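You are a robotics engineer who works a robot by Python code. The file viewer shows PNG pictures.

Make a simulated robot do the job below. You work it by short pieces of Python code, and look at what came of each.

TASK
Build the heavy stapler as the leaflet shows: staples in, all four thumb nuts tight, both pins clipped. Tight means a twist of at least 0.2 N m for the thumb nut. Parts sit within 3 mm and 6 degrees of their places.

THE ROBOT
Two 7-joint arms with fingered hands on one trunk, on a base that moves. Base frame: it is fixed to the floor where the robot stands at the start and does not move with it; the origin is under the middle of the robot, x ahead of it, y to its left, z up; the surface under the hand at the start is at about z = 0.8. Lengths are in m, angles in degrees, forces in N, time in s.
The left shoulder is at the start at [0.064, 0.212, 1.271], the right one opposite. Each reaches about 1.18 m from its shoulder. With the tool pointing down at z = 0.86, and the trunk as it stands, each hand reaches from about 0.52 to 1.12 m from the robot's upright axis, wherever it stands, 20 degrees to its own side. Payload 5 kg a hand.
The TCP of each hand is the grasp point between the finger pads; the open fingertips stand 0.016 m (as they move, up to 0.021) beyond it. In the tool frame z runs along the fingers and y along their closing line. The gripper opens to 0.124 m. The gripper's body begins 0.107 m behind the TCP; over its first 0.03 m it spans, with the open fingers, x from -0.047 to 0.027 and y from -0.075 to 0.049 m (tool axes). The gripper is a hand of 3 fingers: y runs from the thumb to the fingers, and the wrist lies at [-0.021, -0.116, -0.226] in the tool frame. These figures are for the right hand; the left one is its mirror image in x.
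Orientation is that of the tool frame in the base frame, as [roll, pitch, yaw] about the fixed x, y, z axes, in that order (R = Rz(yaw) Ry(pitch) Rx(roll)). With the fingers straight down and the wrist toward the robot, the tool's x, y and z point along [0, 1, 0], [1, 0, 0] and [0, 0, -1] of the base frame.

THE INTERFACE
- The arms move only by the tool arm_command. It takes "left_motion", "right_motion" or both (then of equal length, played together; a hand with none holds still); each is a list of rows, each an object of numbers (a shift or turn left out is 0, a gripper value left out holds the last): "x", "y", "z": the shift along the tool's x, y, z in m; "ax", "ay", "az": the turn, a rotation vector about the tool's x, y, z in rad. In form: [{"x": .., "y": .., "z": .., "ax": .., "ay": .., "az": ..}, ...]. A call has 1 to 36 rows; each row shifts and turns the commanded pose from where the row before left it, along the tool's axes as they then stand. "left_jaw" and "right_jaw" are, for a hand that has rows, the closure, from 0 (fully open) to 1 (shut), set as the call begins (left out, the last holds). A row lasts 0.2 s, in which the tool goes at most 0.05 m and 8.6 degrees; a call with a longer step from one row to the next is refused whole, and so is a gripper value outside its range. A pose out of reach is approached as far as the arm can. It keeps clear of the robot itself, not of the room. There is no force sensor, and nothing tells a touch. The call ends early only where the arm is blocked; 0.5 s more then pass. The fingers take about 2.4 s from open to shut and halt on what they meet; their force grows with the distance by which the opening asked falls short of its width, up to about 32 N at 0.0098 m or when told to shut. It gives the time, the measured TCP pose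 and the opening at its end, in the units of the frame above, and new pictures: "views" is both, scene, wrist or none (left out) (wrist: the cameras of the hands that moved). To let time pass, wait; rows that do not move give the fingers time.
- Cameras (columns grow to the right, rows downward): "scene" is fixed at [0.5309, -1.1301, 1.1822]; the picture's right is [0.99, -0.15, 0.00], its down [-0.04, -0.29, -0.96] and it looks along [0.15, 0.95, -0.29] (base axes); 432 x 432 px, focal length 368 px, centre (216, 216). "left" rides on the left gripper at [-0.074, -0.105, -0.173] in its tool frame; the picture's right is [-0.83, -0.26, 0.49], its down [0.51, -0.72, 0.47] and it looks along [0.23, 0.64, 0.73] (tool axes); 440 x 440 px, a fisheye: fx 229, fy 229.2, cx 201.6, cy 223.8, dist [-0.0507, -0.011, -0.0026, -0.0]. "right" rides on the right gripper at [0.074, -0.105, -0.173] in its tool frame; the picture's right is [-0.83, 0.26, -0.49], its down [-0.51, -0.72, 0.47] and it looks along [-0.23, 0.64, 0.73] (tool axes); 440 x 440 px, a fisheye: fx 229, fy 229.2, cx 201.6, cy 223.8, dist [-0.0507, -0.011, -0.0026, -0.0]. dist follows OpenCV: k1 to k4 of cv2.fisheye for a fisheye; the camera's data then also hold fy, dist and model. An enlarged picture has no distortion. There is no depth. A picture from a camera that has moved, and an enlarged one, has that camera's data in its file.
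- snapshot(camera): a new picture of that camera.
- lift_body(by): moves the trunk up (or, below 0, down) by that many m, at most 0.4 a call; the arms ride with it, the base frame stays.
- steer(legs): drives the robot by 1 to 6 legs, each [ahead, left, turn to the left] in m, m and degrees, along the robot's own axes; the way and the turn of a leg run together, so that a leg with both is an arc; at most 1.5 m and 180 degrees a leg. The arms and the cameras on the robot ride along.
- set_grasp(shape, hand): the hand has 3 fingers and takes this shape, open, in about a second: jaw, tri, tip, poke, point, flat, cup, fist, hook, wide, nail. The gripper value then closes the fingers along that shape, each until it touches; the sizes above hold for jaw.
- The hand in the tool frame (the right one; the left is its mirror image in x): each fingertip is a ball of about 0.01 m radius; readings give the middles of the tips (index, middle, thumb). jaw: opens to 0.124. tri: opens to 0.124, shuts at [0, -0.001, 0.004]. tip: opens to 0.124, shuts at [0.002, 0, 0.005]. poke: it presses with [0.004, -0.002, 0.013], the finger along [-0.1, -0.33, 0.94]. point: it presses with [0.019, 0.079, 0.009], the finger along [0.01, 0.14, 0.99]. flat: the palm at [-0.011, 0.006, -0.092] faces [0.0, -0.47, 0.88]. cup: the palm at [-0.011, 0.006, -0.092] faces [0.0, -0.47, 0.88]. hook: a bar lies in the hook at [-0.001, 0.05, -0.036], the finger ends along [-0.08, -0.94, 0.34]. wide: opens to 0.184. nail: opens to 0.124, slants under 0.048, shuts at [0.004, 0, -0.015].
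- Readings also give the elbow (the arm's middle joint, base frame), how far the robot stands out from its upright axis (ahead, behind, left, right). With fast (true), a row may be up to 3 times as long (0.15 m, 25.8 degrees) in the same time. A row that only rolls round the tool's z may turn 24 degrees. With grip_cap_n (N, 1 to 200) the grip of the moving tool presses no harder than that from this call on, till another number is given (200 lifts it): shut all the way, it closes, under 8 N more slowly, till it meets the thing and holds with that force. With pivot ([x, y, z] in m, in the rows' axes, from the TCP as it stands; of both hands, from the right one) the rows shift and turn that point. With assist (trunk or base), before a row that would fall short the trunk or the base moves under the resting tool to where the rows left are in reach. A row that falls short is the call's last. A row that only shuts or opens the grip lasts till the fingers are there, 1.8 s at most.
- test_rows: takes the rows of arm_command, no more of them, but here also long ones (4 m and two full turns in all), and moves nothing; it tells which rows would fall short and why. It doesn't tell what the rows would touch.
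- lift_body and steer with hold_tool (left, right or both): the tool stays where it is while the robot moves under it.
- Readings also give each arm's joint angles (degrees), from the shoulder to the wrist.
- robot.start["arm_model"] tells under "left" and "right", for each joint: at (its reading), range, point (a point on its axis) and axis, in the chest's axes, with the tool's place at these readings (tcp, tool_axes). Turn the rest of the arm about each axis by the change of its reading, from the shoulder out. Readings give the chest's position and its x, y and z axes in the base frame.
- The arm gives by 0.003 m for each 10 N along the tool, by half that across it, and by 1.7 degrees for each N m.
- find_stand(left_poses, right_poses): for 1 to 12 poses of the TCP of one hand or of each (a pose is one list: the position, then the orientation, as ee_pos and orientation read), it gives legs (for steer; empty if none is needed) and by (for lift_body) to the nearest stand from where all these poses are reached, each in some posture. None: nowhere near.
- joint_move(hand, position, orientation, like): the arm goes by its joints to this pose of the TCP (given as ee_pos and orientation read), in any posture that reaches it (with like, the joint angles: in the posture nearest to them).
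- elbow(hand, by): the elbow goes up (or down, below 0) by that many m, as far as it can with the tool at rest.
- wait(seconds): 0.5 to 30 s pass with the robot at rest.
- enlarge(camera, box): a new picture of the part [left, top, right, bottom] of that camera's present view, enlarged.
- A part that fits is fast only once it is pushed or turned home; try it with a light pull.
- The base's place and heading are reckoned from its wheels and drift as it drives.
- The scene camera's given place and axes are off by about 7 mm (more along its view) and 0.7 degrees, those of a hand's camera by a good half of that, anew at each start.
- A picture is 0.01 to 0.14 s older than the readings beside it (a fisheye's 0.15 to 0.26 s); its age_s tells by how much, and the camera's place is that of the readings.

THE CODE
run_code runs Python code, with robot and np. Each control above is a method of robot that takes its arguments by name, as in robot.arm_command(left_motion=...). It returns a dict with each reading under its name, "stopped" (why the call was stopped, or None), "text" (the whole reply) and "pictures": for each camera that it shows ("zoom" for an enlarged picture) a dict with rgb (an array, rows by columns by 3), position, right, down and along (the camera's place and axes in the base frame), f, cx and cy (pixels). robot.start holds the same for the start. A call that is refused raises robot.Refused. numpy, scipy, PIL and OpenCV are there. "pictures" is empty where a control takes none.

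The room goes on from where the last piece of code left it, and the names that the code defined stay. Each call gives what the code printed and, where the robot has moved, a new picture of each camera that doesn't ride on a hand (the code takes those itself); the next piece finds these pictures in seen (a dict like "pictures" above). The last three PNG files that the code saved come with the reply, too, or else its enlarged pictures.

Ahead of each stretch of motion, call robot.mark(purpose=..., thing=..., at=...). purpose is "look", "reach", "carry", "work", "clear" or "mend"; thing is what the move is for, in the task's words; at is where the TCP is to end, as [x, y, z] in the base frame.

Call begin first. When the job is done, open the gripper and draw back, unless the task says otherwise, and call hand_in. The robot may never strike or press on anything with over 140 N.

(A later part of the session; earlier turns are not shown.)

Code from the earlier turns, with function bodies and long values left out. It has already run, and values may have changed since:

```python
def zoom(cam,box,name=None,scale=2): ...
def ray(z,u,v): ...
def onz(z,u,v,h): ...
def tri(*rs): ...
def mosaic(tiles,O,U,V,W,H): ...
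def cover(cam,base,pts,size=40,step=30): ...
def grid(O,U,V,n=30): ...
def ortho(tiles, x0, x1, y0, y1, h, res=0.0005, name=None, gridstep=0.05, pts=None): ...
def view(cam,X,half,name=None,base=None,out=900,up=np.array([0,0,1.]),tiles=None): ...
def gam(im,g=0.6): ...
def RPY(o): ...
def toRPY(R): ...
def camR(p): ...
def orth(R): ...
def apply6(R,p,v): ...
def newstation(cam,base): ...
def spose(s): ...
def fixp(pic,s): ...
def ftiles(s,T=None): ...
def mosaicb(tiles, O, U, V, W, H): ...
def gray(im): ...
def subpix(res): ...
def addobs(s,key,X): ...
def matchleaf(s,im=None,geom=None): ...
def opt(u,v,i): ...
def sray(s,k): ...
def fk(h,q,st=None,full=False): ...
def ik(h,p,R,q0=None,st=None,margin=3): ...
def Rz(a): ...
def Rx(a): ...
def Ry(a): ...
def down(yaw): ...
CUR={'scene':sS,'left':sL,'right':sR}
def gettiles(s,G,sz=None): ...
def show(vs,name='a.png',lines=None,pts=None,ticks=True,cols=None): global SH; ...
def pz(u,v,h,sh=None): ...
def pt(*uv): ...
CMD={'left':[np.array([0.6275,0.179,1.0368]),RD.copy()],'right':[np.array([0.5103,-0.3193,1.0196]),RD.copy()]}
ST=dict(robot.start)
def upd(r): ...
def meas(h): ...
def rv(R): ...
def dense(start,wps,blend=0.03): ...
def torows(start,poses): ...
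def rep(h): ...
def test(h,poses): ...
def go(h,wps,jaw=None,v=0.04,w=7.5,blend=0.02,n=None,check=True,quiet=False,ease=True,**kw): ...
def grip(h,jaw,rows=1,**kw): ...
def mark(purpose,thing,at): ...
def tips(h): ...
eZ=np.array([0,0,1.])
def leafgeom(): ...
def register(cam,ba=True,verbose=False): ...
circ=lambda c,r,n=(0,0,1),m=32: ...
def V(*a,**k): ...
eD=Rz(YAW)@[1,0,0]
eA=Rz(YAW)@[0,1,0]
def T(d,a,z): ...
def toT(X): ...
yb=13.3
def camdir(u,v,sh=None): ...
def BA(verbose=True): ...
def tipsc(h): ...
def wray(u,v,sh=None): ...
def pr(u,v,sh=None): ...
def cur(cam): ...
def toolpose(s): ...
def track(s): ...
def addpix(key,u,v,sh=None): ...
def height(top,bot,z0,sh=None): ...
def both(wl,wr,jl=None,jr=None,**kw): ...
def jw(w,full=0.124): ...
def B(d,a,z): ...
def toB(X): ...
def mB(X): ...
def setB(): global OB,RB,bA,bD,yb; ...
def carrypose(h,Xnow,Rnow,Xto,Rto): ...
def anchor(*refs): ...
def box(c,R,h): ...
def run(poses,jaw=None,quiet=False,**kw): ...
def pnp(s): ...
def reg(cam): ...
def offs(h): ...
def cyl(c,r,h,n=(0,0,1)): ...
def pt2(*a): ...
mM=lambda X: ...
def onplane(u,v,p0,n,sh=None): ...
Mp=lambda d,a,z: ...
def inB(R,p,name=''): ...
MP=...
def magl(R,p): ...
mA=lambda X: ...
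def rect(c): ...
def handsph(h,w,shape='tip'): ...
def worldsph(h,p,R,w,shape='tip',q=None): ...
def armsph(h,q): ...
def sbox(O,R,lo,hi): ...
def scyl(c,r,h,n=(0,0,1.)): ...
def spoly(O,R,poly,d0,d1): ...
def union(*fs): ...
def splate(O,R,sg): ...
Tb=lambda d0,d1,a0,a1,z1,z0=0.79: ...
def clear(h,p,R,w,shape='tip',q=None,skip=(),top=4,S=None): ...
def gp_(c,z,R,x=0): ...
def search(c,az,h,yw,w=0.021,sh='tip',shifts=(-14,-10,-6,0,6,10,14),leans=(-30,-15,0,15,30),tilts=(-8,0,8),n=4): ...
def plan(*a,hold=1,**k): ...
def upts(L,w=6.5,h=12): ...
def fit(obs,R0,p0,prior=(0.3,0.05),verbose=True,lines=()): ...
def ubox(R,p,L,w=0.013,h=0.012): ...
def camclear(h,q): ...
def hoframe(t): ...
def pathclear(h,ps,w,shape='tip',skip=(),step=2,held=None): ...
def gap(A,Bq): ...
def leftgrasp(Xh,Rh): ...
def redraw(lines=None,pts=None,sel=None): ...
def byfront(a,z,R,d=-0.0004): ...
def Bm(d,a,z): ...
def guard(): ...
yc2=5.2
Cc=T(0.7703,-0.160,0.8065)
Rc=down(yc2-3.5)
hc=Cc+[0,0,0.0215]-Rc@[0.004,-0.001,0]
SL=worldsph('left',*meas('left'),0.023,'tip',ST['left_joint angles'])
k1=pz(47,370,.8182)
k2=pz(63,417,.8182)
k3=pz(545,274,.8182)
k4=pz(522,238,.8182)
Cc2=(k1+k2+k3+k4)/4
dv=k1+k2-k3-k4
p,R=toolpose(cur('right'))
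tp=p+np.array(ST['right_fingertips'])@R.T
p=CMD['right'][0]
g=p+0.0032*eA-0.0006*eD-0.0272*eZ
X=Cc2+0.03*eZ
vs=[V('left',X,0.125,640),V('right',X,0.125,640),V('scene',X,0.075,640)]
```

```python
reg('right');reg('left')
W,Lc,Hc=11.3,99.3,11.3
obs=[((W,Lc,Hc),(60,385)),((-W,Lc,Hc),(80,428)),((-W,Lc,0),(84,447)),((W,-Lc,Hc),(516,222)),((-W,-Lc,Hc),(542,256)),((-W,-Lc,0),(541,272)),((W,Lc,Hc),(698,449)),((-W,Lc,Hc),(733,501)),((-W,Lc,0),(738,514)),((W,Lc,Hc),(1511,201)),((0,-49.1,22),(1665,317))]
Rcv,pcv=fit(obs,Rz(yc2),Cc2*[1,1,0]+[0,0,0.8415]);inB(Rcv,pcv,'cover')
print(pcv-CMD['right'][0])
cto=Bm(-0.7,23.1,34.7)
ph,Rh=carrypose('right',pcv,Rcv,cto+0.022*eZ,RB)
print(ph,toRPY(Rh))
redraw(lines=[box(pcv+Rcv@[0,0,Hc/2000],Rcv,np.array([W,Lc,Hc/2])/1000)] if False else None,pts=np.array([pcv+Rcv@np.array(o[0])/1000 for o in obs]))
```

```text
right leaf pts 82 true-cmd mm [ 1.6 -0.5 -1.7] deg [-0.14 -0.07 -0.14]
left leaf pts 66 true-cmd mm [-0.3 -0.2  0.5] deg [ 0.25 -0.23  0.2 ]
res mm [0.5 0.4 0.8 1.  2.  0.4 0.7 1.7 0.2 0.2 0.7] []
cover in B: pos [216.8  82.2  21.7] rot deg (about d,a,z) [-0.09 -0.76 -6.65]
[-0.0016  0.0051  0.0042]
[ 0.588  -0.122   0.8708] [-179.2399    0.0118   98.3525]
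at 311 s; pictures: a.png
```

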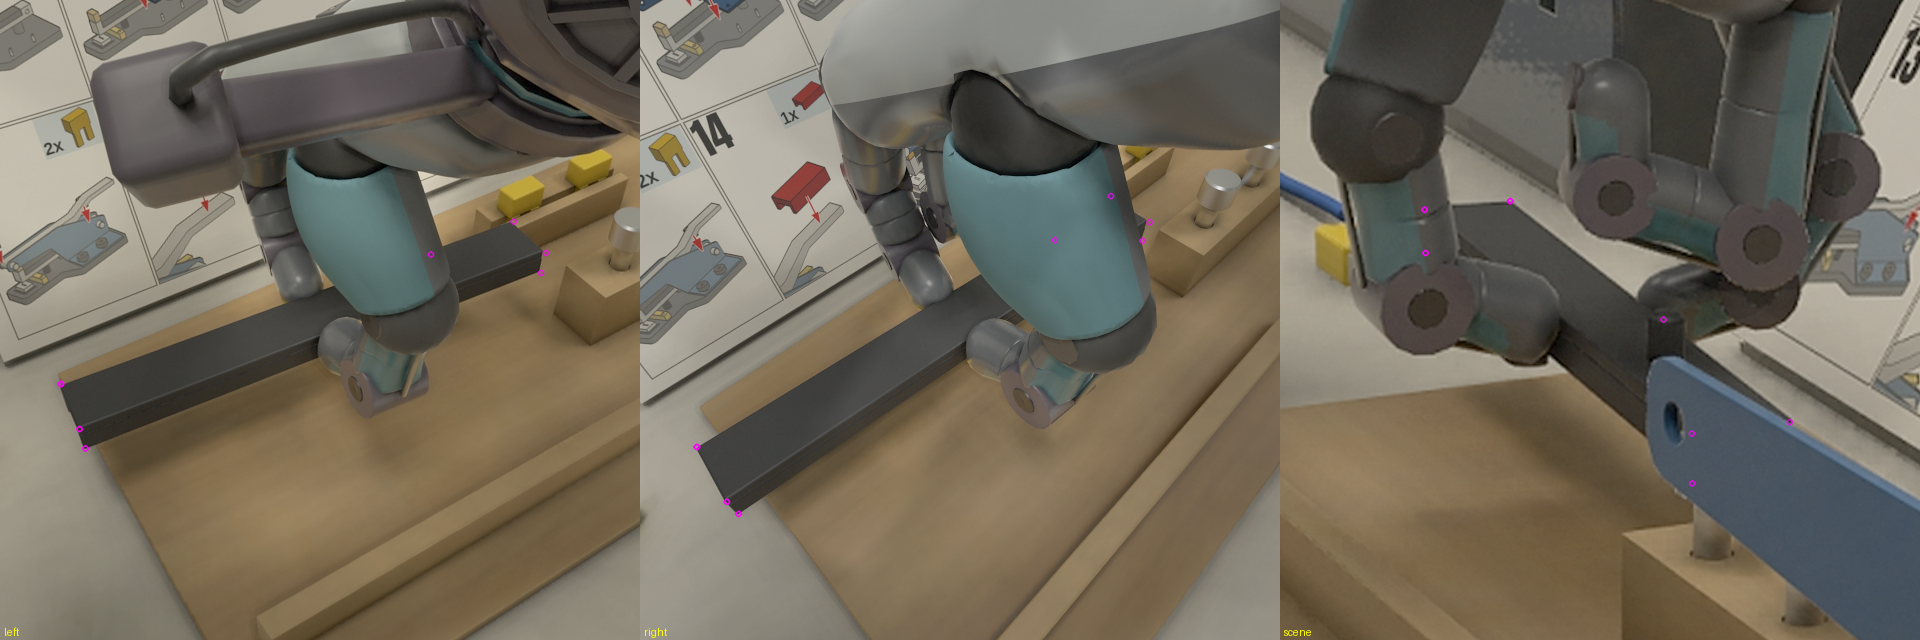

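```python
ph,Rh=carrypose('right',pcv,Rcv,cto+0.021*eZ,RB)
p=CMD['right'][0]
wps=[(p+[-0.03,-0.02,0.045],None),(ph+[0.03,0.01,0.012],Rh),(ph,None,0.012)]
ps=plan('right',wps,v=0.035)
S=pathclear('right',ps,0.02,skip=('cover',))
SL=worldsph('left',*meas('left'),0.023,'tip',ST['left_joint angles']);print(min(gap(SL,s) for s in S))
mark('carry','cover',ph-0.021*eZ)
go('right',wps,v=0.035)
print(ST['right_fingertips'])
reg('right')
XN=Bm(-0.7,122,54);XR=Bm(-0.7,-77,52)
vs=[V('left',XN,0.03,600),V('right',XN,0.03,600),V('scene',XN,0.03,600),V('left',XR,0.03,600),V('right',XR,0.03,600),V('scene',XR,0.03,600)]
show(vs,'a.png')
```

```text
right 12 rows; ik err 0.0 end q [ 85.  54. -82. 130.  32. -76.  72.] cam 112 [('mag', (5.6, 10)), ('boardL', (23.7, 0)), ('table', (27.9, 0)), ('base', (34.6, 8))]
0.03611447411694612
right t=313.0 cmd [ 0.588  -0.122   0.8698] meas-cmd mm [-1.3  0.5 -0.8] deg [ 0.32 -0.01 -0.05] w 0.0175 q [51.2, 42.0, -42.7, 130.3, 25.1, -88.4, 48.3]
[[0.006, 0.0169, -0.0153], [-0.0123, -0.0035, -0.0708], [0.0029, -0.0219, -0.0166]]
right leaf pts 108 true-cmd mm [1.7 0.8 0. ] deg [ 0.23 -0.03 -0.09]
at 313 s; pictures: scene, a.png
```

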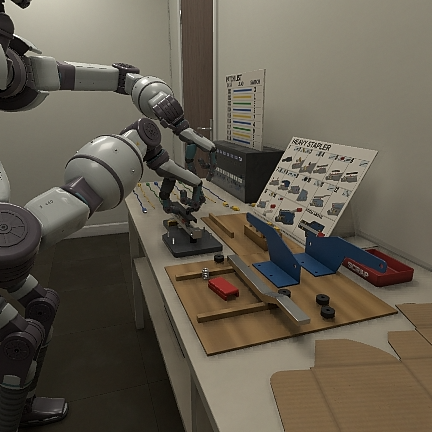

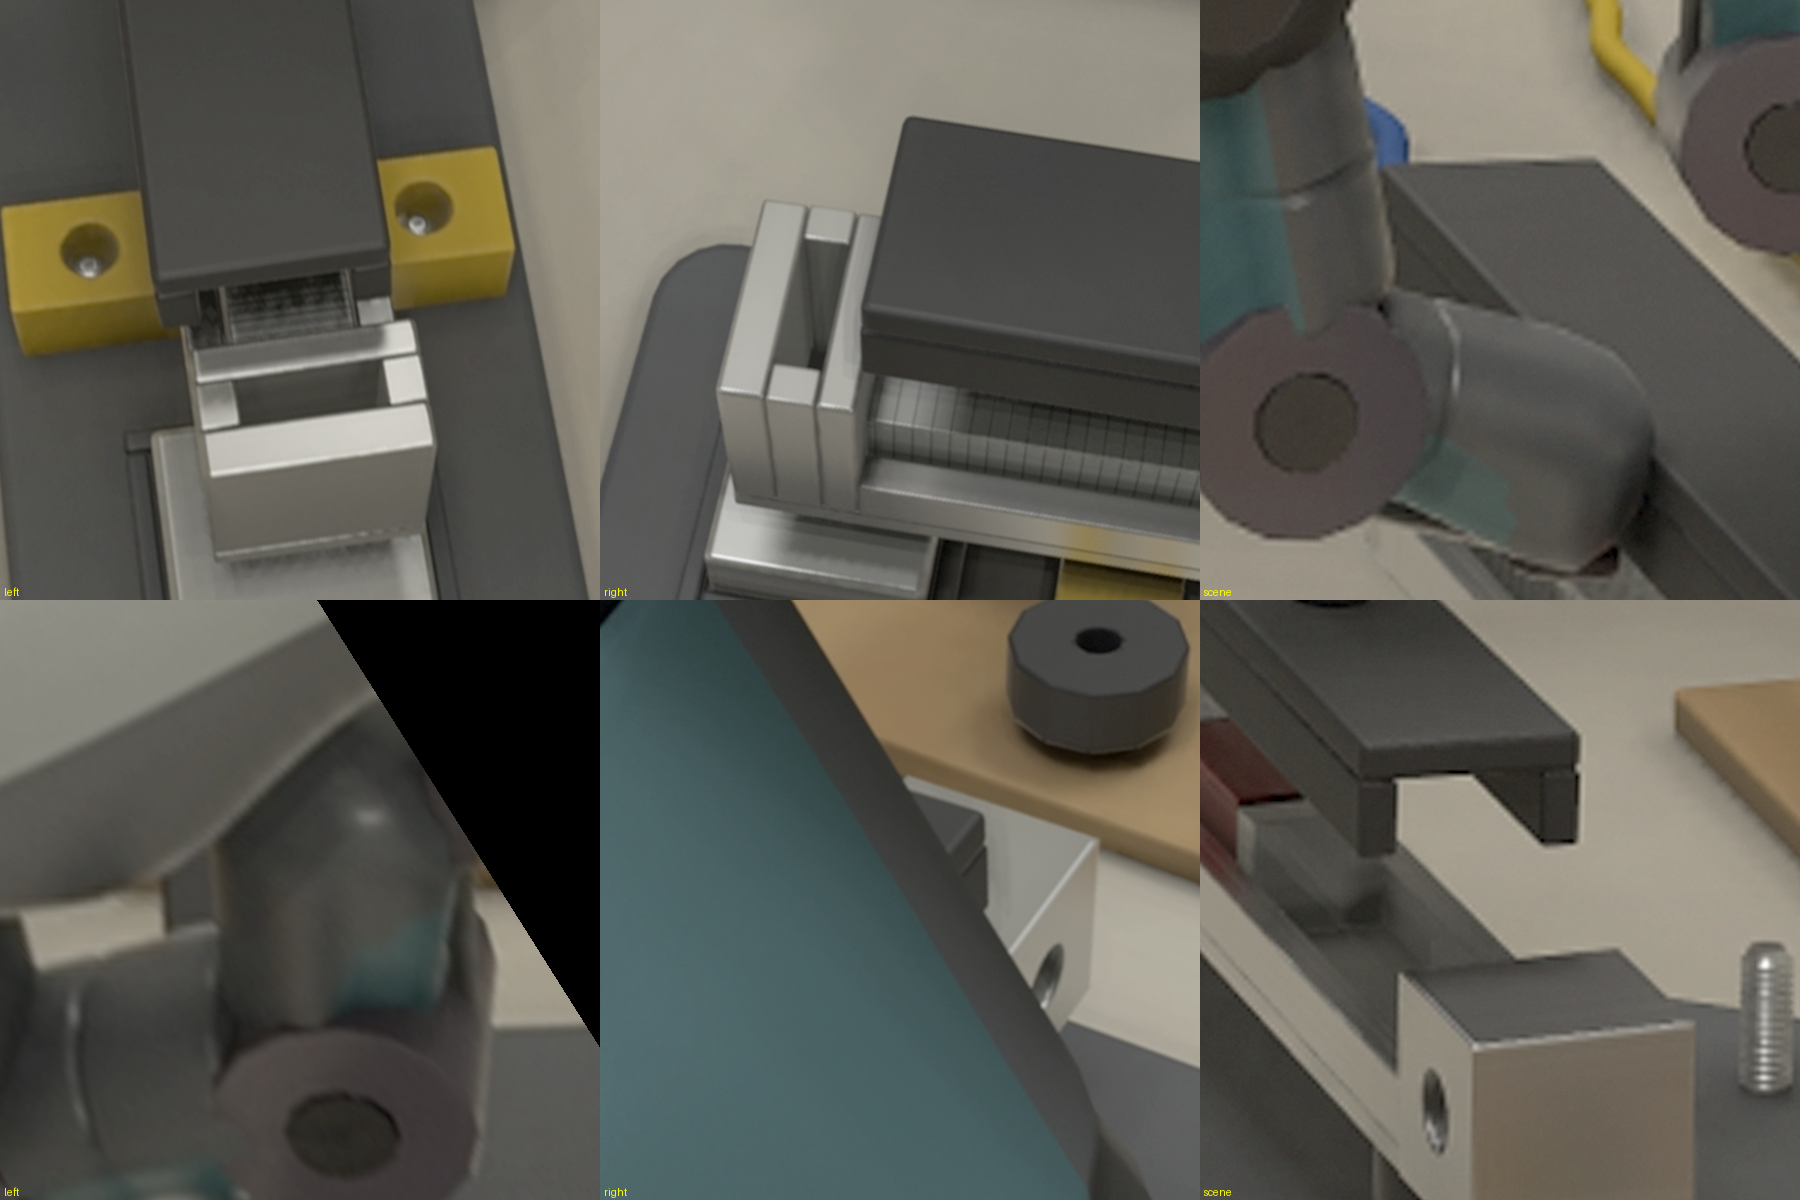

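```python
mo=[(MP['n_rf'],(193,350)),(MP['n_rn'],(412,321)),(MP['n_ff'],(210,474)),(MP['n_fn'],(432,442)),(MP['n_ff'],(764,201)),(MP['n_fn'],(720,389)),(MP['n_rn'],(853,411)),
(MP['rb_fn'],(1399,972)),(MP['rb_ff'],(1617,951)),(MP['rb_rn'],(1474,1046)),(MP['rb_rf'],(1693,1021)),(MP['rb_rn'],(1099,841)),(MP['rb_rf'],(905,777))]
Rm,pm=fit(mo,RB,Bm(-0.7,-102,24.5),prior=(0.01,0.003));inB(Rm,pm,'mag')
anchor(*[(pm+Rm@np.array(x)/1000,uv) for x,uv in mo])
Rm,pm=fit(mo,Rm,pm,prior=(0.01,0.003));inB(Rm,pm,'mag')
W=11.4
co=[((W,Lc,Hc),(155,279)),((-W,Lc,Hc),(387,243)),((W,Lc,0),(162,326)),((-W,Lc,0),(391,294)),((W,Lc,Hc),(906,116)),((-W,Lc,Hc),(863,305)),((-W,Lc,0),(863,370)),
((W,Lc,Hc),(1598,159)),((-W,Lc,Hc),(1383,167)),((-W,-Lc,Hc),(1362,746)),((W,-Lc,Hc),(1578,732)),((-W,-Lc,0),(1362,857)),((W,-Lc,0),(1578,842)),((-W,-Lc,Hc),(985,815)),((-W,-Lc,0),(987,905))]
Rcv,pcv=fit(co,RB,cto+0.021*eZ)
def inM(R,p): print('in mag: pos',((p-pm)@Rm*1000).round(1),'rot',np.degrees(rv(Rm.T@R)).round(2))
inM(Rcv,pcv)
for e in(Lc,-Lc): print(((pcv+Rcv@[0,e/1000,0]-pm)@Rm*1000).round(1))
```

```text
res mm [0.2 0.4 0.5 0.9 0.5 0.3 0.1 0.3 0.1 0.2 0.3 0.4 0.6] []
mag in B: pos [   0.1 -102.1   24.3] rot deg (about d,a,z) [-0.35  0.04  0.22]
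left shift [-0.2  0.7  1.2]
right shift [-0.2 -0.1  0.5]
scene shift [ 0.1 -0.1 -0.1]
res mm [0.3 0.3 0.3 0.6 0.3 0.3 0.1 0.2 0.2 0.1 0.2 0.1 0.4] []
mag in B: pos [   0.  -102.1   24.5] rot deg (about d,a,z) [-0.42  0.1   0.21]
res mm [0.3 0.9 0.6 0.4 0.4 0.5 0.3 3.1 2.4 0.6 0.9 0.5 0.5 2.4 2.5] []
in mag: pos [ -0.3 126.4  33.2] rot [ 0.17  1.88 -1.36]
[  2.  225.7  33.4]
[-2.7 27.2 32.9]
at 313 s; pictures: none, as the robot has not moved
```

```python
def boxl(R,p,lo,hi):
    lo=np.array(lo)/1000;hi=np.array(hi)/1000;L=[]
    for ax in range(3):
        o=[i for i in range(3) if i!=ax]
        for u in(lo,hi):
            for v in(lo,hi):
                a=np.zeros(3);a[o[0]]=u[o[0]];a[o[1]]=v[o[1]];b=a.copy();a[ax]=lo[ax];b[ax]=hi[ax];L.append(np.array([p+R@a,p+R@b]))
    return L
for uv in [((155,279),(906,116),(1598,159)),((387,243),(863,305),(1383,167)),((155,279),(906,116)),((387,243),(863,305)),((1362,746),(985,815)),((1362,857),(987,905))]:
    X,e=pt(*uv);print(((X-pm)@Rm*1000).round(1),e)
redraw(lines=boxl(Rcv,pcv,(-W,-Lc,0),(W,Lc,Hc))+[(l,(255,0,0)) for l in boxl(Rm,pm,(-11.4,226.4,0),(11.4,240.3,28))+boxl(Rm,pm,(-11.4,0,0),(11.4,23.8,21.6))])
```

```text
[ 12.6 225.8  44.7] [0.0014, 0.0005, 0.0019]
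[ -9.5 225.7  45.4] [0.0013, 0.0007, 0.0019]
[ 13.9 225.5  43.8] [0.0002, 0.0002]
[ -8.4 225.5  45.1] [0.0002, 0.0002]
[-12.8  27.9  45. ] [0.0015, 0.0015]
[-13.   27.5  33.5] [0.0014, 0.0014]
at 313 s; pictures: a.png
```

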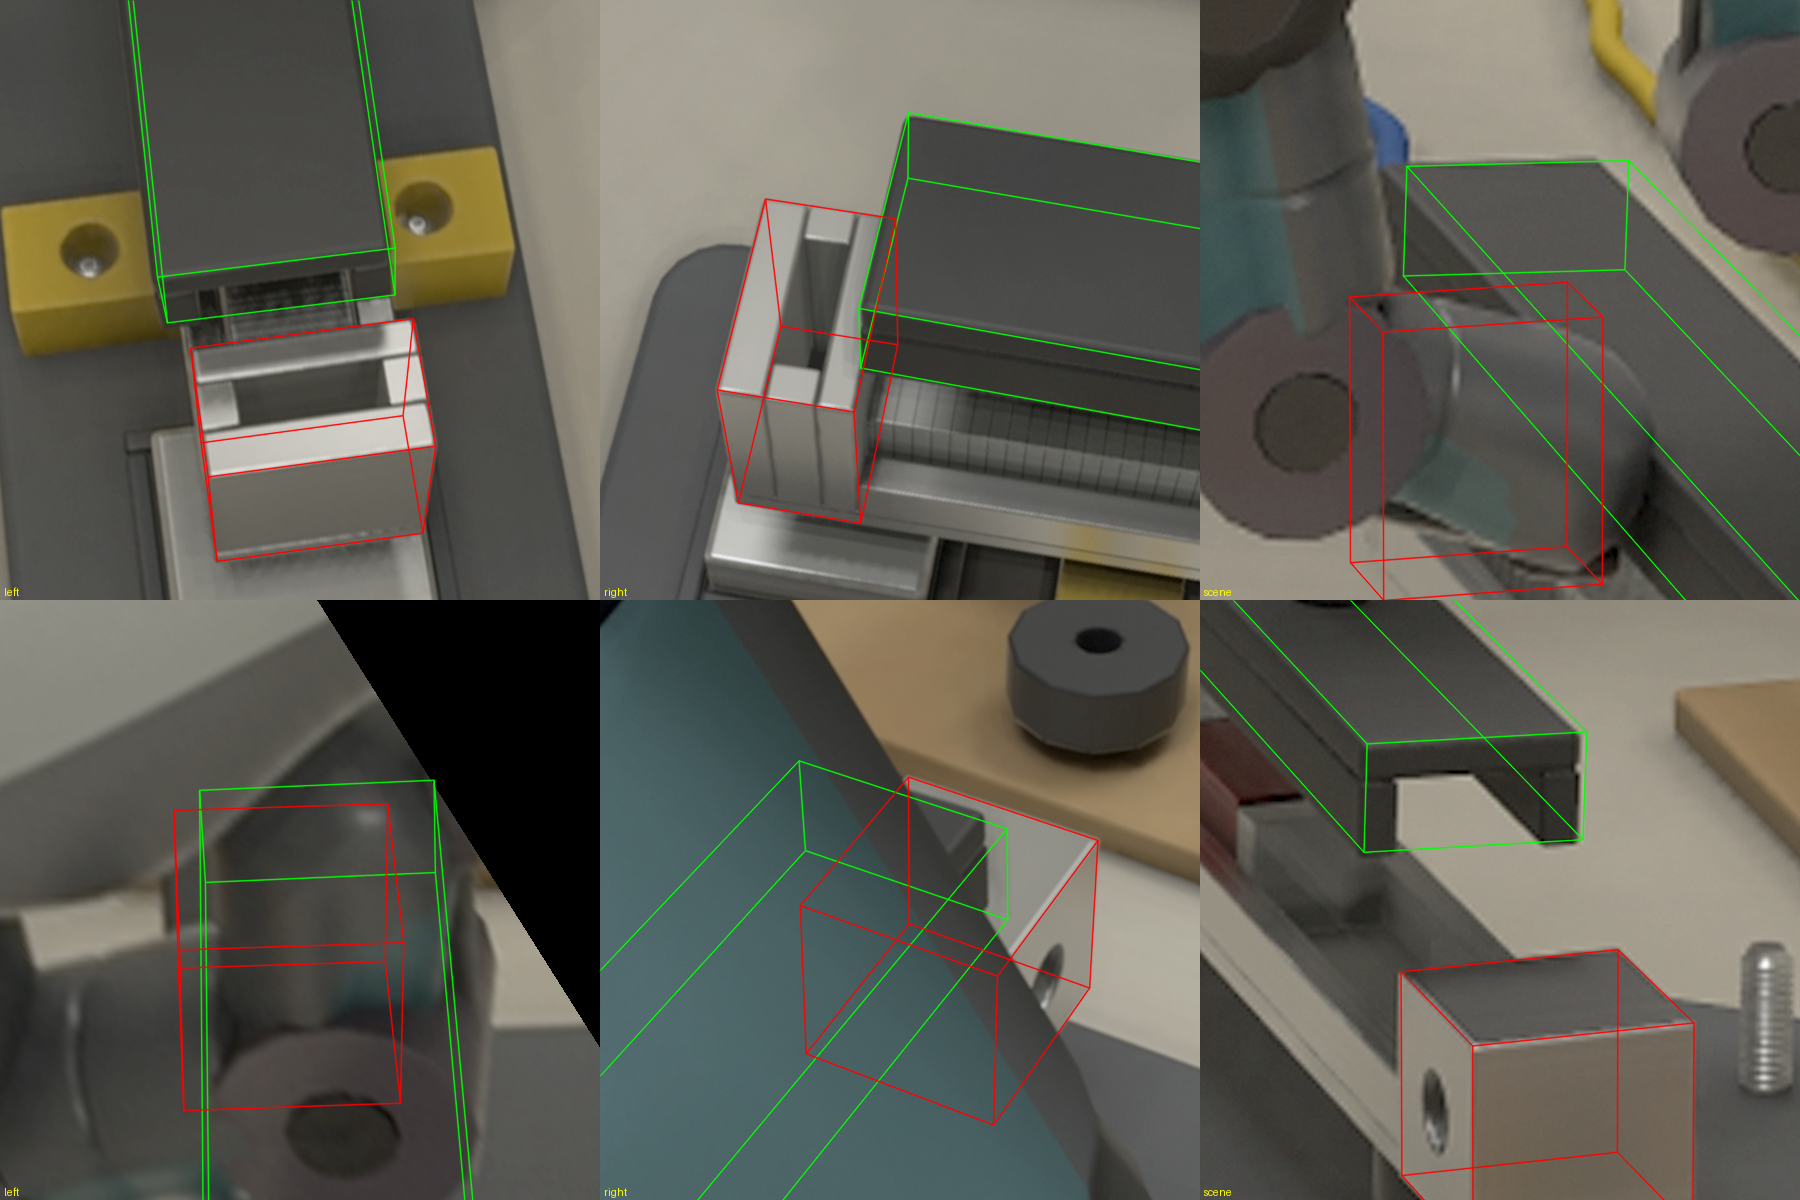

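```python
def settle():
    upd(robot.wait(seconds=0.5))
    for c in('left','right'):
        CUR[c]=newstation(c,robot.snapshot(camera=c)['pictures'][c])
settle();rep('right')
reg('right');reg('left')
vs=[V('left',XN,0.03,600),V('right',XN,0.03,600),V('scene',XN,0.03,600),V('left',XR,0.03,600),V('right',XR,0.03,600),V('scene',XR,0.03,600)]
show(vs,'a.png')
```

```text
right t=313.5 cmd [ 0.588  -0.122   0.8698] meas-cmd mm [-1.1  0.4 -0.9] deg [0.19 0.17 0.05] w 0.0175 q [51.2, 41.9, -42.7, 130.2, 25.2, -88.5, 48.3]
right leaf pts 108 true-cmd mm [-0.6  0.4 -0.5] deg [ 0.22  0.05 -0.1 ]
left leaf pts 115 true-cmd mm [-0.4 -0.5  0.4] deg [ 0.24 -0.18  0.18]
at 314 s; pictures: scene, a.png
```

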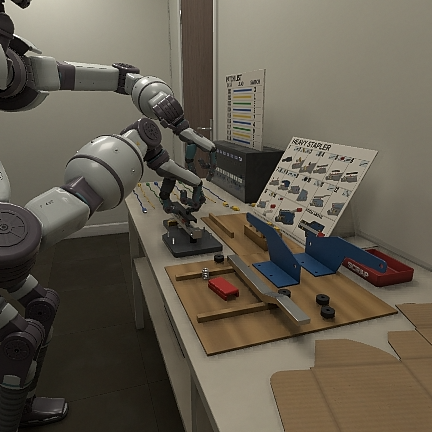

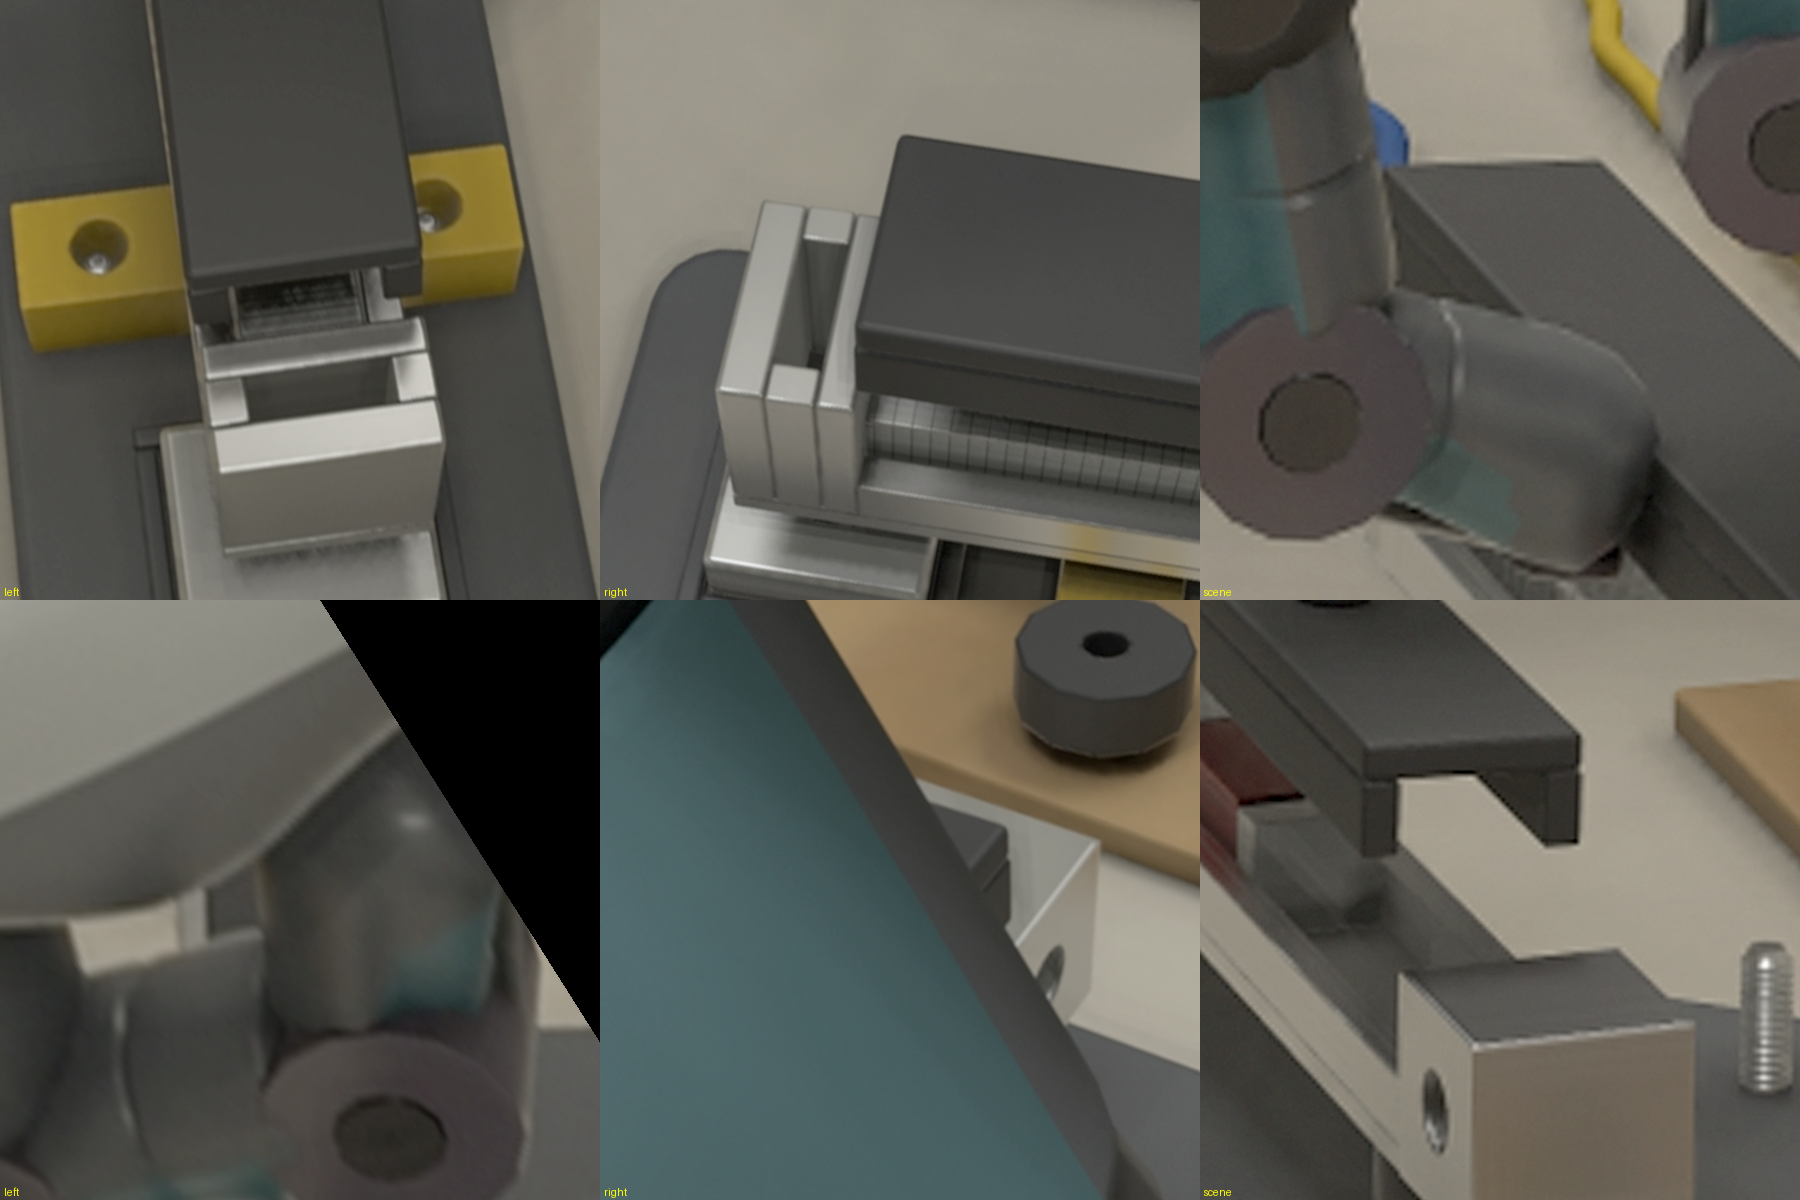

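```python
mo=[(MP['n_rf'],(204,347)),(MP['n_rn'],(422,318)),(MP['n_ff'],(220,471)),(MP['n_fn'],(442,439)),(MP['n_ff'],(764,201)),(MP['n_fn'],(719,389)),(MP['n_rn'],(852,410)),
(MP['rb_fn'],(1399,972)),(MP['rb_ff'],(1617,951)),(MP['rb_rn'],(1474,1046)),(MP['rb_rf'],(1693,1021)),(MP['rb_rn'],(1100,845))]
Rm,pm=fit(mo,Rm,pm,prior=(0.01,0.003));inB(Rm,pm,'mag')
anchor(*[(pm+Rm@np.array(x)/1000,uv) for x,uv in mo])
Rm,pm=fit(mo,Rm,pm,prior=(0.01,0.003));inB(Rm,pm,'mag')
co=[((W,Lc,Hc),(186,277)),((-W,Lc,Hc),(419,243)),((W,Lc,0),(193,324)),((-W,Lc,0),(422,293)),((W,Lc,Hc),(902,134)),((-W,Lc,Hc),(857,323)),((-W,Lc,0),(858,389)),
((W,Lc,Hc),(1601,160)),((-W,Lc,Hc),(1386,168)),((-W,-Lc,Hc),(1364,747)),((W,-Lc,Hc),(1580,733)),((-W,-Lc,0),(1364,858)),((W,-Lc,0),(1580,844)),((-W,-Lc,Hc),(1008,830)),((-W,-Lc,0),(1010,921))]
Rcv,pcv=fit(co,RB,cto+0.021*eZ)
inM(Rcv,pcv)
for e in(Lc,-Lc): print(((pcv+Rcv@[0,e/1000,0]-pm)@Rm*1000).round(1))
```

```text
res mm [0.6 0.4 0.5 0.6 0.3 0.4 0.3 0.1 0.1 0.2 0.3 0.6] []
mag in B: pos [   0.  -101.9   24.3] rot deg (about d,a,z) [-0.08  0.07  0.39]
left shift [0.  0.6 1.5]
right shift [-0.4 -0.1  0.7]
scene shift [-0.  -0.1 -0.1]
res mm [0.5 0.3 0.4 0.5 0.2 0.3 0.3 0.1 0.2 0.2 0.3 0.3] []
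mag in B: pos [  -0.1 -102.    24.4] rot deg (about d,a,z) [-0.11  0.12  0.37]
res mm [0.1 0.4 0.2 0.1 0.3 0.4 0.1 0.5 0.2 0.1 0.4 0.4 0.2 0.1 0.1] []
in mag: pos [ -1.3 126.5  32.5] rot [-0.05  1.98 -0.92]
[  0.3 225.8  32.4]
[-2.9 27.2 32.6]
at 314 s; pictures: none, as the robot has not moved
```

```python
def Mm(d,a,z): return pm+Rm@np.array([d,a,z])/1000
p1,R1=carrypose('right',pcv,Rcv,Mm(0,125.1,30.5),Rm)
p2=p1-0.012*eZ
go('right',[(p1,R1),(p2,None)],v=0.005,blend=0.001)
settle();reg('right')
XN=Mm(0,224,26);XR=Mm(0,25,22)
vs=[V('left',XN,0.025,600),V('right',XN,0.025,600),V('scene',XN,0.025,600),V('left',Mm(0,110,20),0.03,600),V('right',XR,0.025,600),V('scene',XR,0.025,600)]
show(vs,'a.png')
```

```text
right t=314.8 cmd [ 0.5898 -0.123   0.8559] meas-cmd mm [-0.4  0.4 -0.7] deg [ 0.08  0.22 -0.28] w 0.0174 q [49.5, 42.6, -43.1, 129.8, 22.9, -84.8, 47.8]
right leaf pts 108 true-cmd mm [ 0.1  0.4 -0.3] deg [-0.03  0.24 -0.24]
at 315 s; pictures: scene, a.png
```

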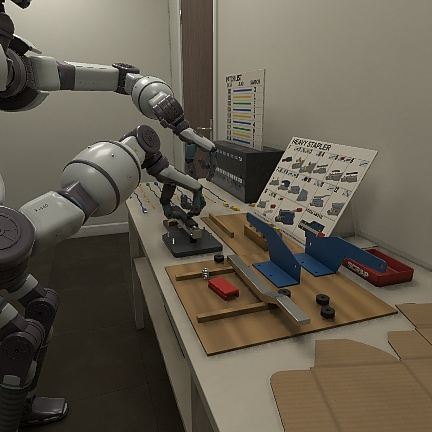

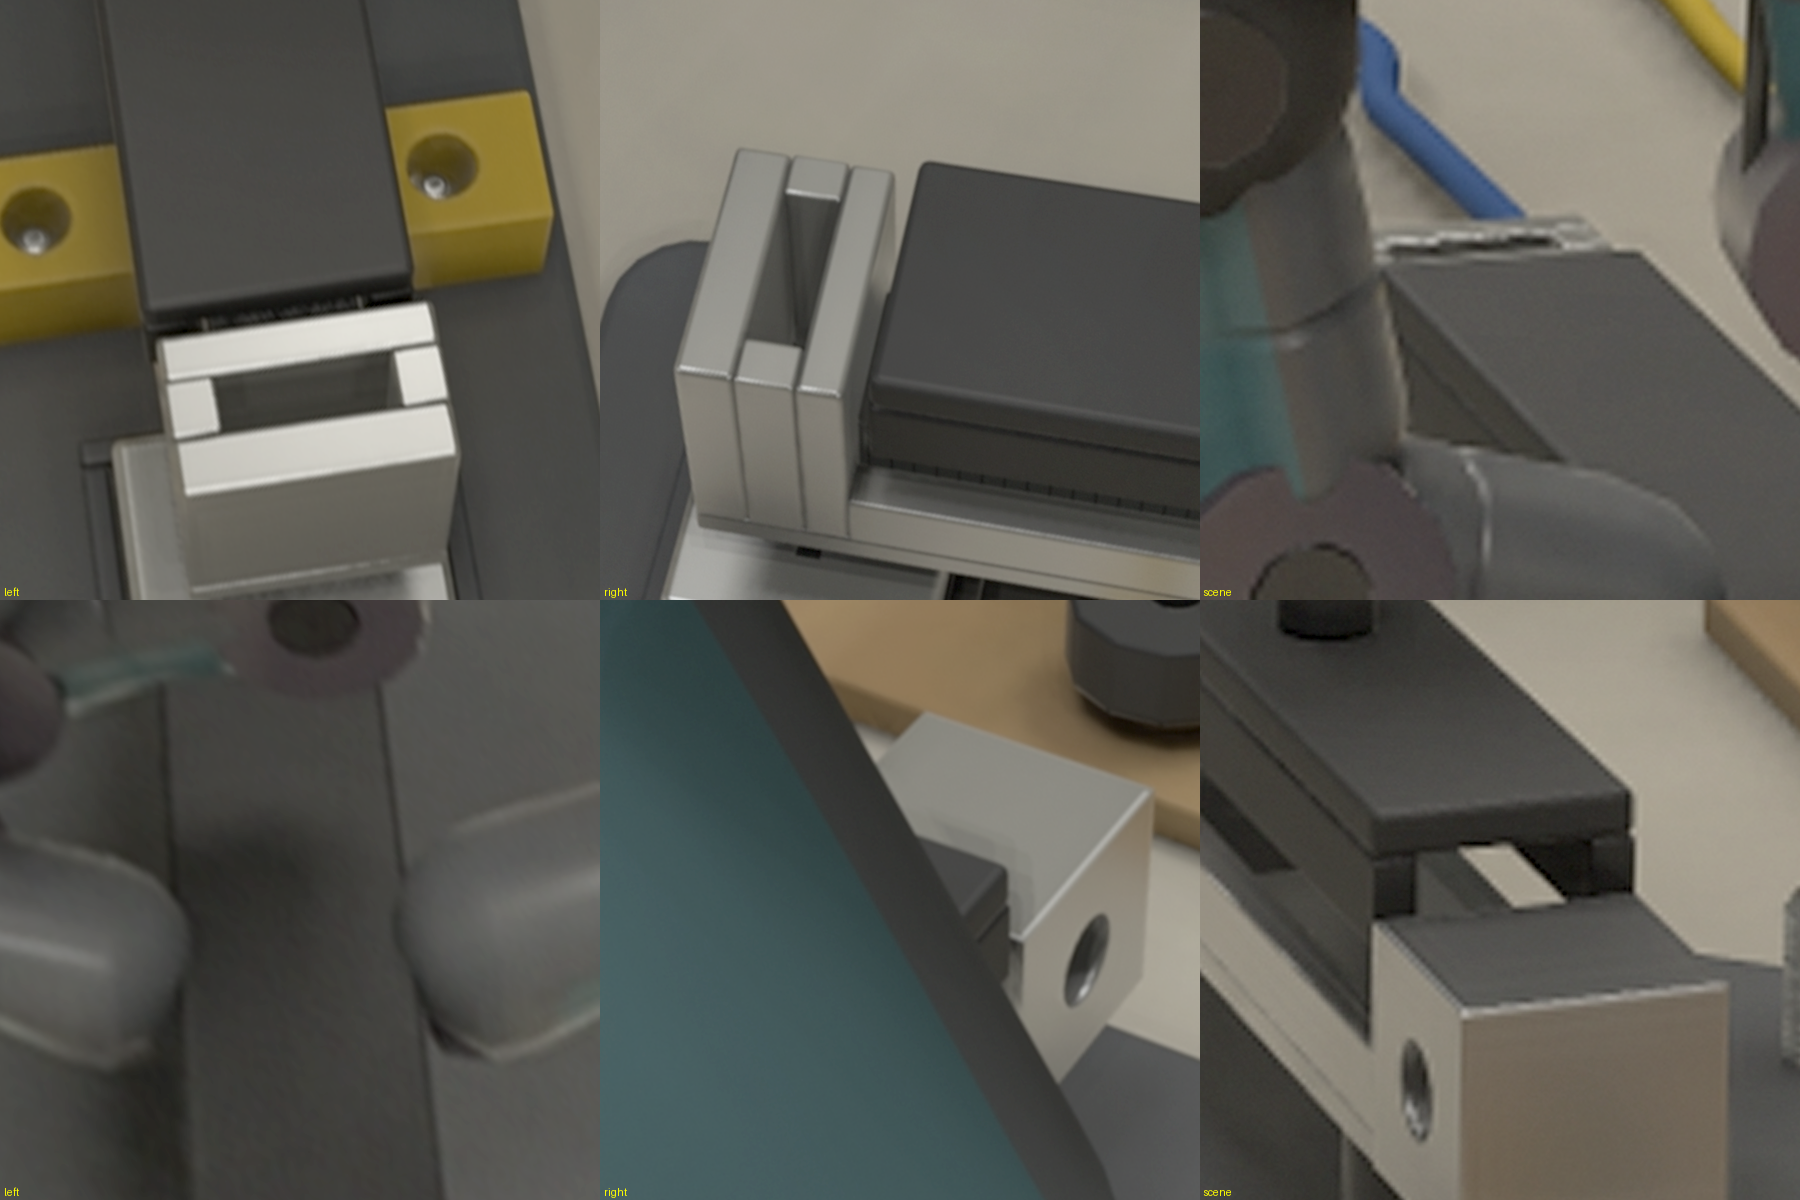

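```python
mo=[(MP['n_rf'],(161,340)),(MP['n_rn'],(430,302)),(MP['n_ff'],(185,495)),(MP['n_fn'],(458,451)),(MP['n_ff'],(737,149)),(MP['n_fn'],(677,369)),(MP['n_rn'],(839,396)),(MP['n_rf'],(895,171)),
(MP['rb_fn'],(1374,920)),(MP['rb_ff'],(1636,895)),(MP['rb_rn'],(1463,1016)),(MP['rb_rf'],(1728,985)),(MP['rb_rn'],(1153,791)),(MP['rb_rf'],(924,713)),(MP['rb_fn'],(1024,941))]
anchor(*[(pm+Rm@np.array(x)/1000,uv) for x,uv in mo])
Rm2,pm2=fit(mo,Rm,pm,prior=(0.01,0.003));inB(Rm2,pm2,'mag')
co=[((W,Lc,Hc),(144,315)),((-W,Lc,Hc),(412,272)),((W,Lc,Hc),(923,160)),((-W,Lc,Hc),(872,377)),((-W,Lc,0),(872,455)),
((W,Lc,Hc),(1640,252)),((-W,Lc,Hc),(1383,266)),((-W,-Lc,Hc),(1373,817)),((W,-Lc,Hc),(1632,792)),((-W,-Lc,Hc),(1007,867)),((-W,-Lc,0),(1009,983))]
Rcv,pcv=fit(co,Rm,Mm(0,125,18))
inM(Rcv,pcv)
for e in(Lc,-Lc): print(((pcv+Rcv@[0,e/1000,0]-pm)@Rm*1000).round(1))
```

```text
left shift [-0.7  0.2  1. ]
right shift [-0.2 -0.3  0.2]
scene shift [-0.1  0.1 -0. ]
res mm [0.2 0.3 0.2 0.4 0.2 0.3 0.3 0.1 0.2 0.1 0.3 0.  0.2 0.1 0.2] []
mag in B: pos [   0.  -102.    24.4] rot deg (about d,a,z) [-0.12  0.15  0.39]
res mm [0.3 0.3 0.2 0.4 0.3 0.4 0.3 0.2 0.3 0.3 0.4] []
in mag: pos [  0.6 125.   18.4] rot [-0.23  1.23 -0.17]
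[  0.9 224.3  18. ]
[ 0.3 25.7 18.8]
at 315 s; pictures: none, as the robot has not moved
```

```python
p1,R1=carrypose('right',pcv,Rcv,Mm(0,125.1,17.8),Rm@Ry(0.6))
p2=p1-0.0072*eZ
go('right',[(p1,R1),(p2,None)],v=0.003,blend=0.0003)
settle();print(ST['right_fingertips'])
XN=Mm(0,224,22);XR=Mm(0,25,18)
vs=[V('left',XN,0.025,600),V('right',XN,0.025,600),V('scene',XN,0.025,600),V('left',Mm(0,110,15),0.03,600),V('right',XR,0.025,600),V('scene',XR,0.025,600)]
show(vs,'a.png')
```

```text
right t=316.7 cmd [ 0.5893 -0.123   0.8481] meas-cmd mm [-0.7  1.5 -0.9] deg [ 0.01  0.23 -0.46] w 0.0174 q [48.4, 42.7, -43.2, 129.6, 21.7, -83.3, 48.1]
[[0.006, 0.0169, -0.0153], [-0.0123, -0.0035, -0.0708], [0.0029, -0.0219, -0.0166]]
at 317 s; pictures: scene, a.png
```

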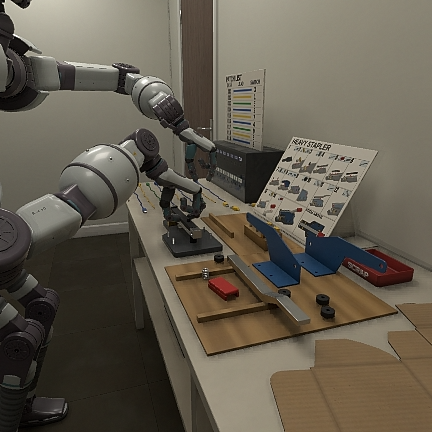

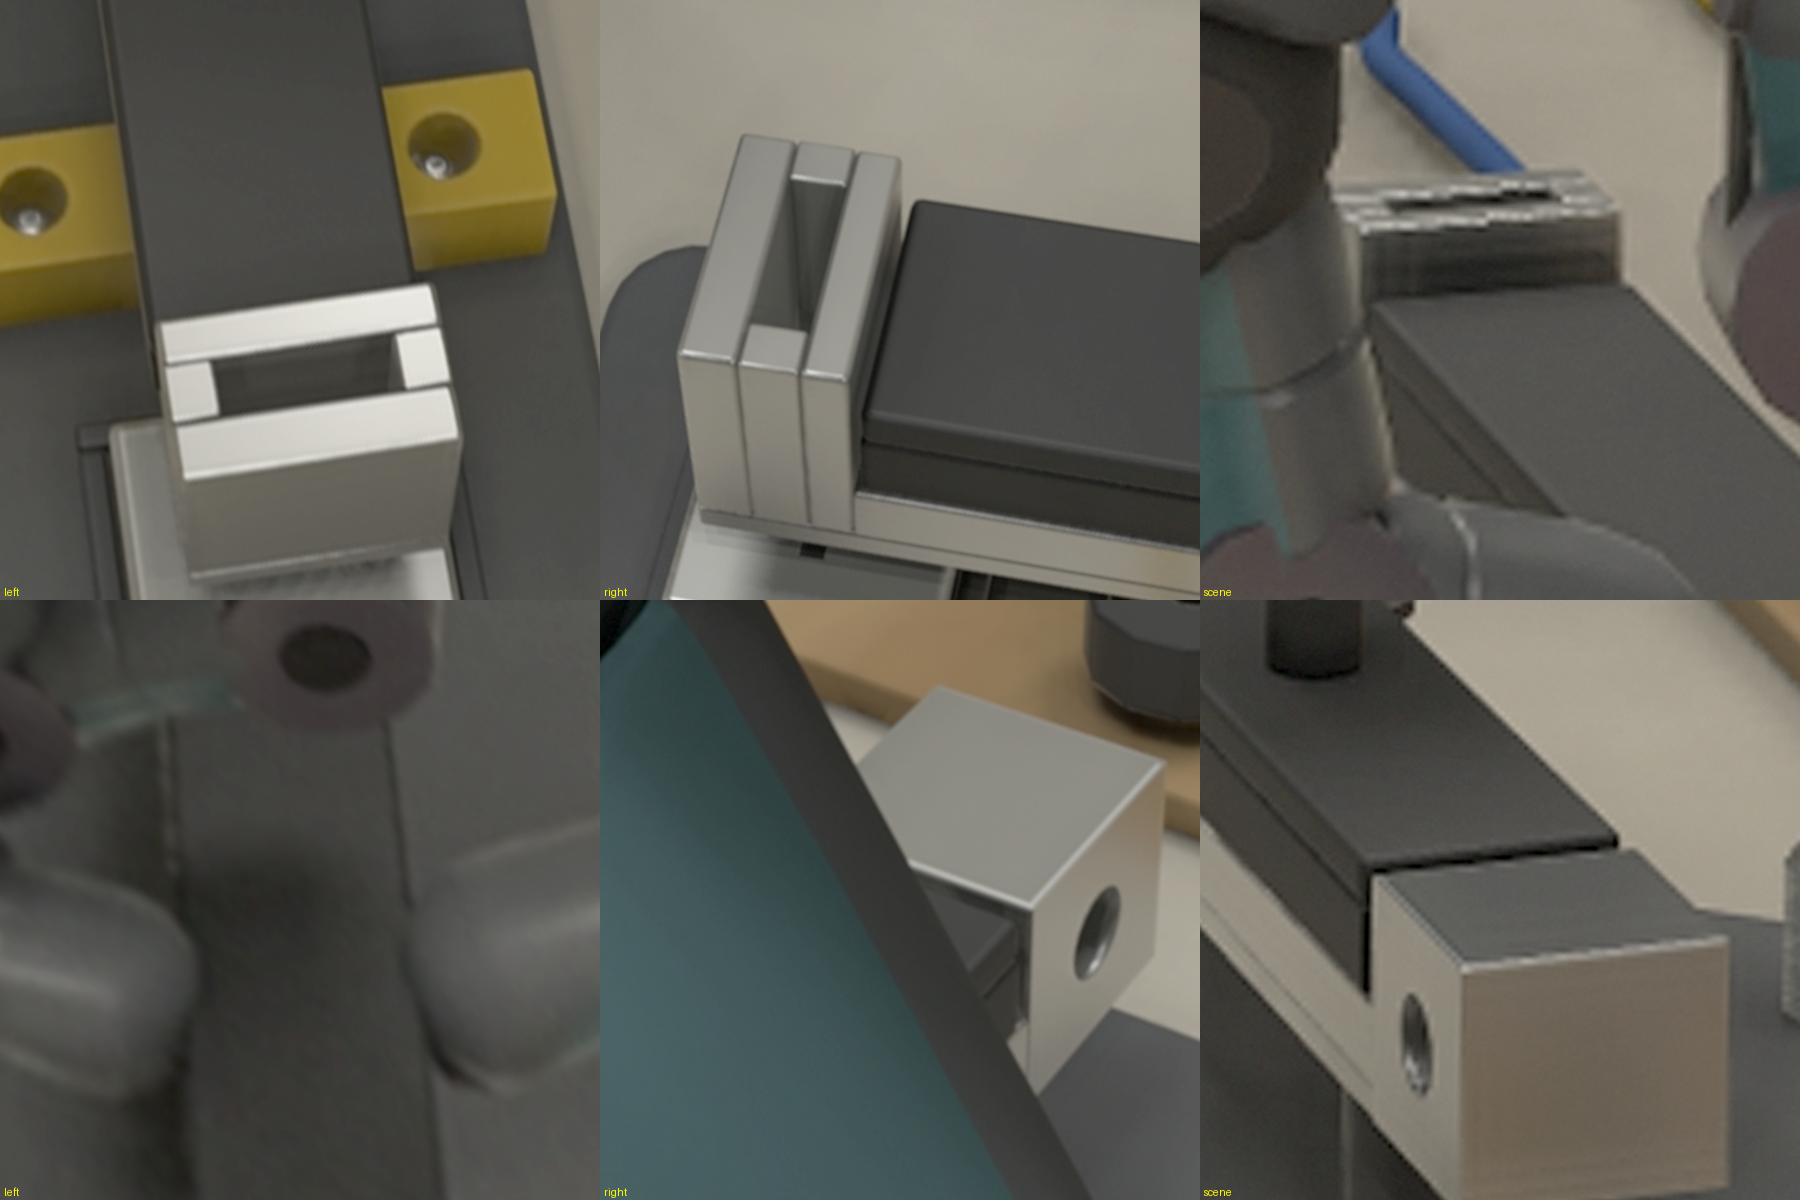

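```python
p,R=CMD['right']
mark('work','cover',p-0.0008*eZ)
go('right',[(p-0.0008*eZ,None)],v=0.002,quiet=True)
SP2=np.array([0.6161,-0.4025,0.8286])
hs=SP2+[0,0,0.10]
mark('clear','cover',p+0.05*eZ)
grip('right',jw(0.038),grip_cap_n=12,quiet=True)
go('right',[(p+0.035*eZ,None,0.02),(p+[0,-0.05,0.07],None),([0.60,-0.33,0.96],down(yb))],v=0.045)
settle();reg('right')
vs=[V('right',SP2-0.01*eZ,0.07,640),V('right',T(0.74,-0.385,0.85),0.06,640),V('scene',T(0.74,-0.385,0.85),0.05,640),V('left',T(0.74,-0.385,0.85),0.05,640),V('scene',SP2-0.01*eZ,0.06,640),V('scene',Mm(0,110,20),0.06,640)]
show(vs,'a.png')
```

```text
right t=321.9 cmd [ 0.6  -0.33  0.96] meas-cmd mm [ 0.1 -0.7 -1.3] deg [-0.1  -0.02 -0.27] w 0.0378 q [44.6, 70.3, -23.1, 128.4, 54.4, -68.6, 33.8]
right leaf pts 115 true-cmd mm [-0.  -0.6 -1.6] deg [-0.09 -0.05 -0.17]
at 322 s; pictures: scene, a.png
```

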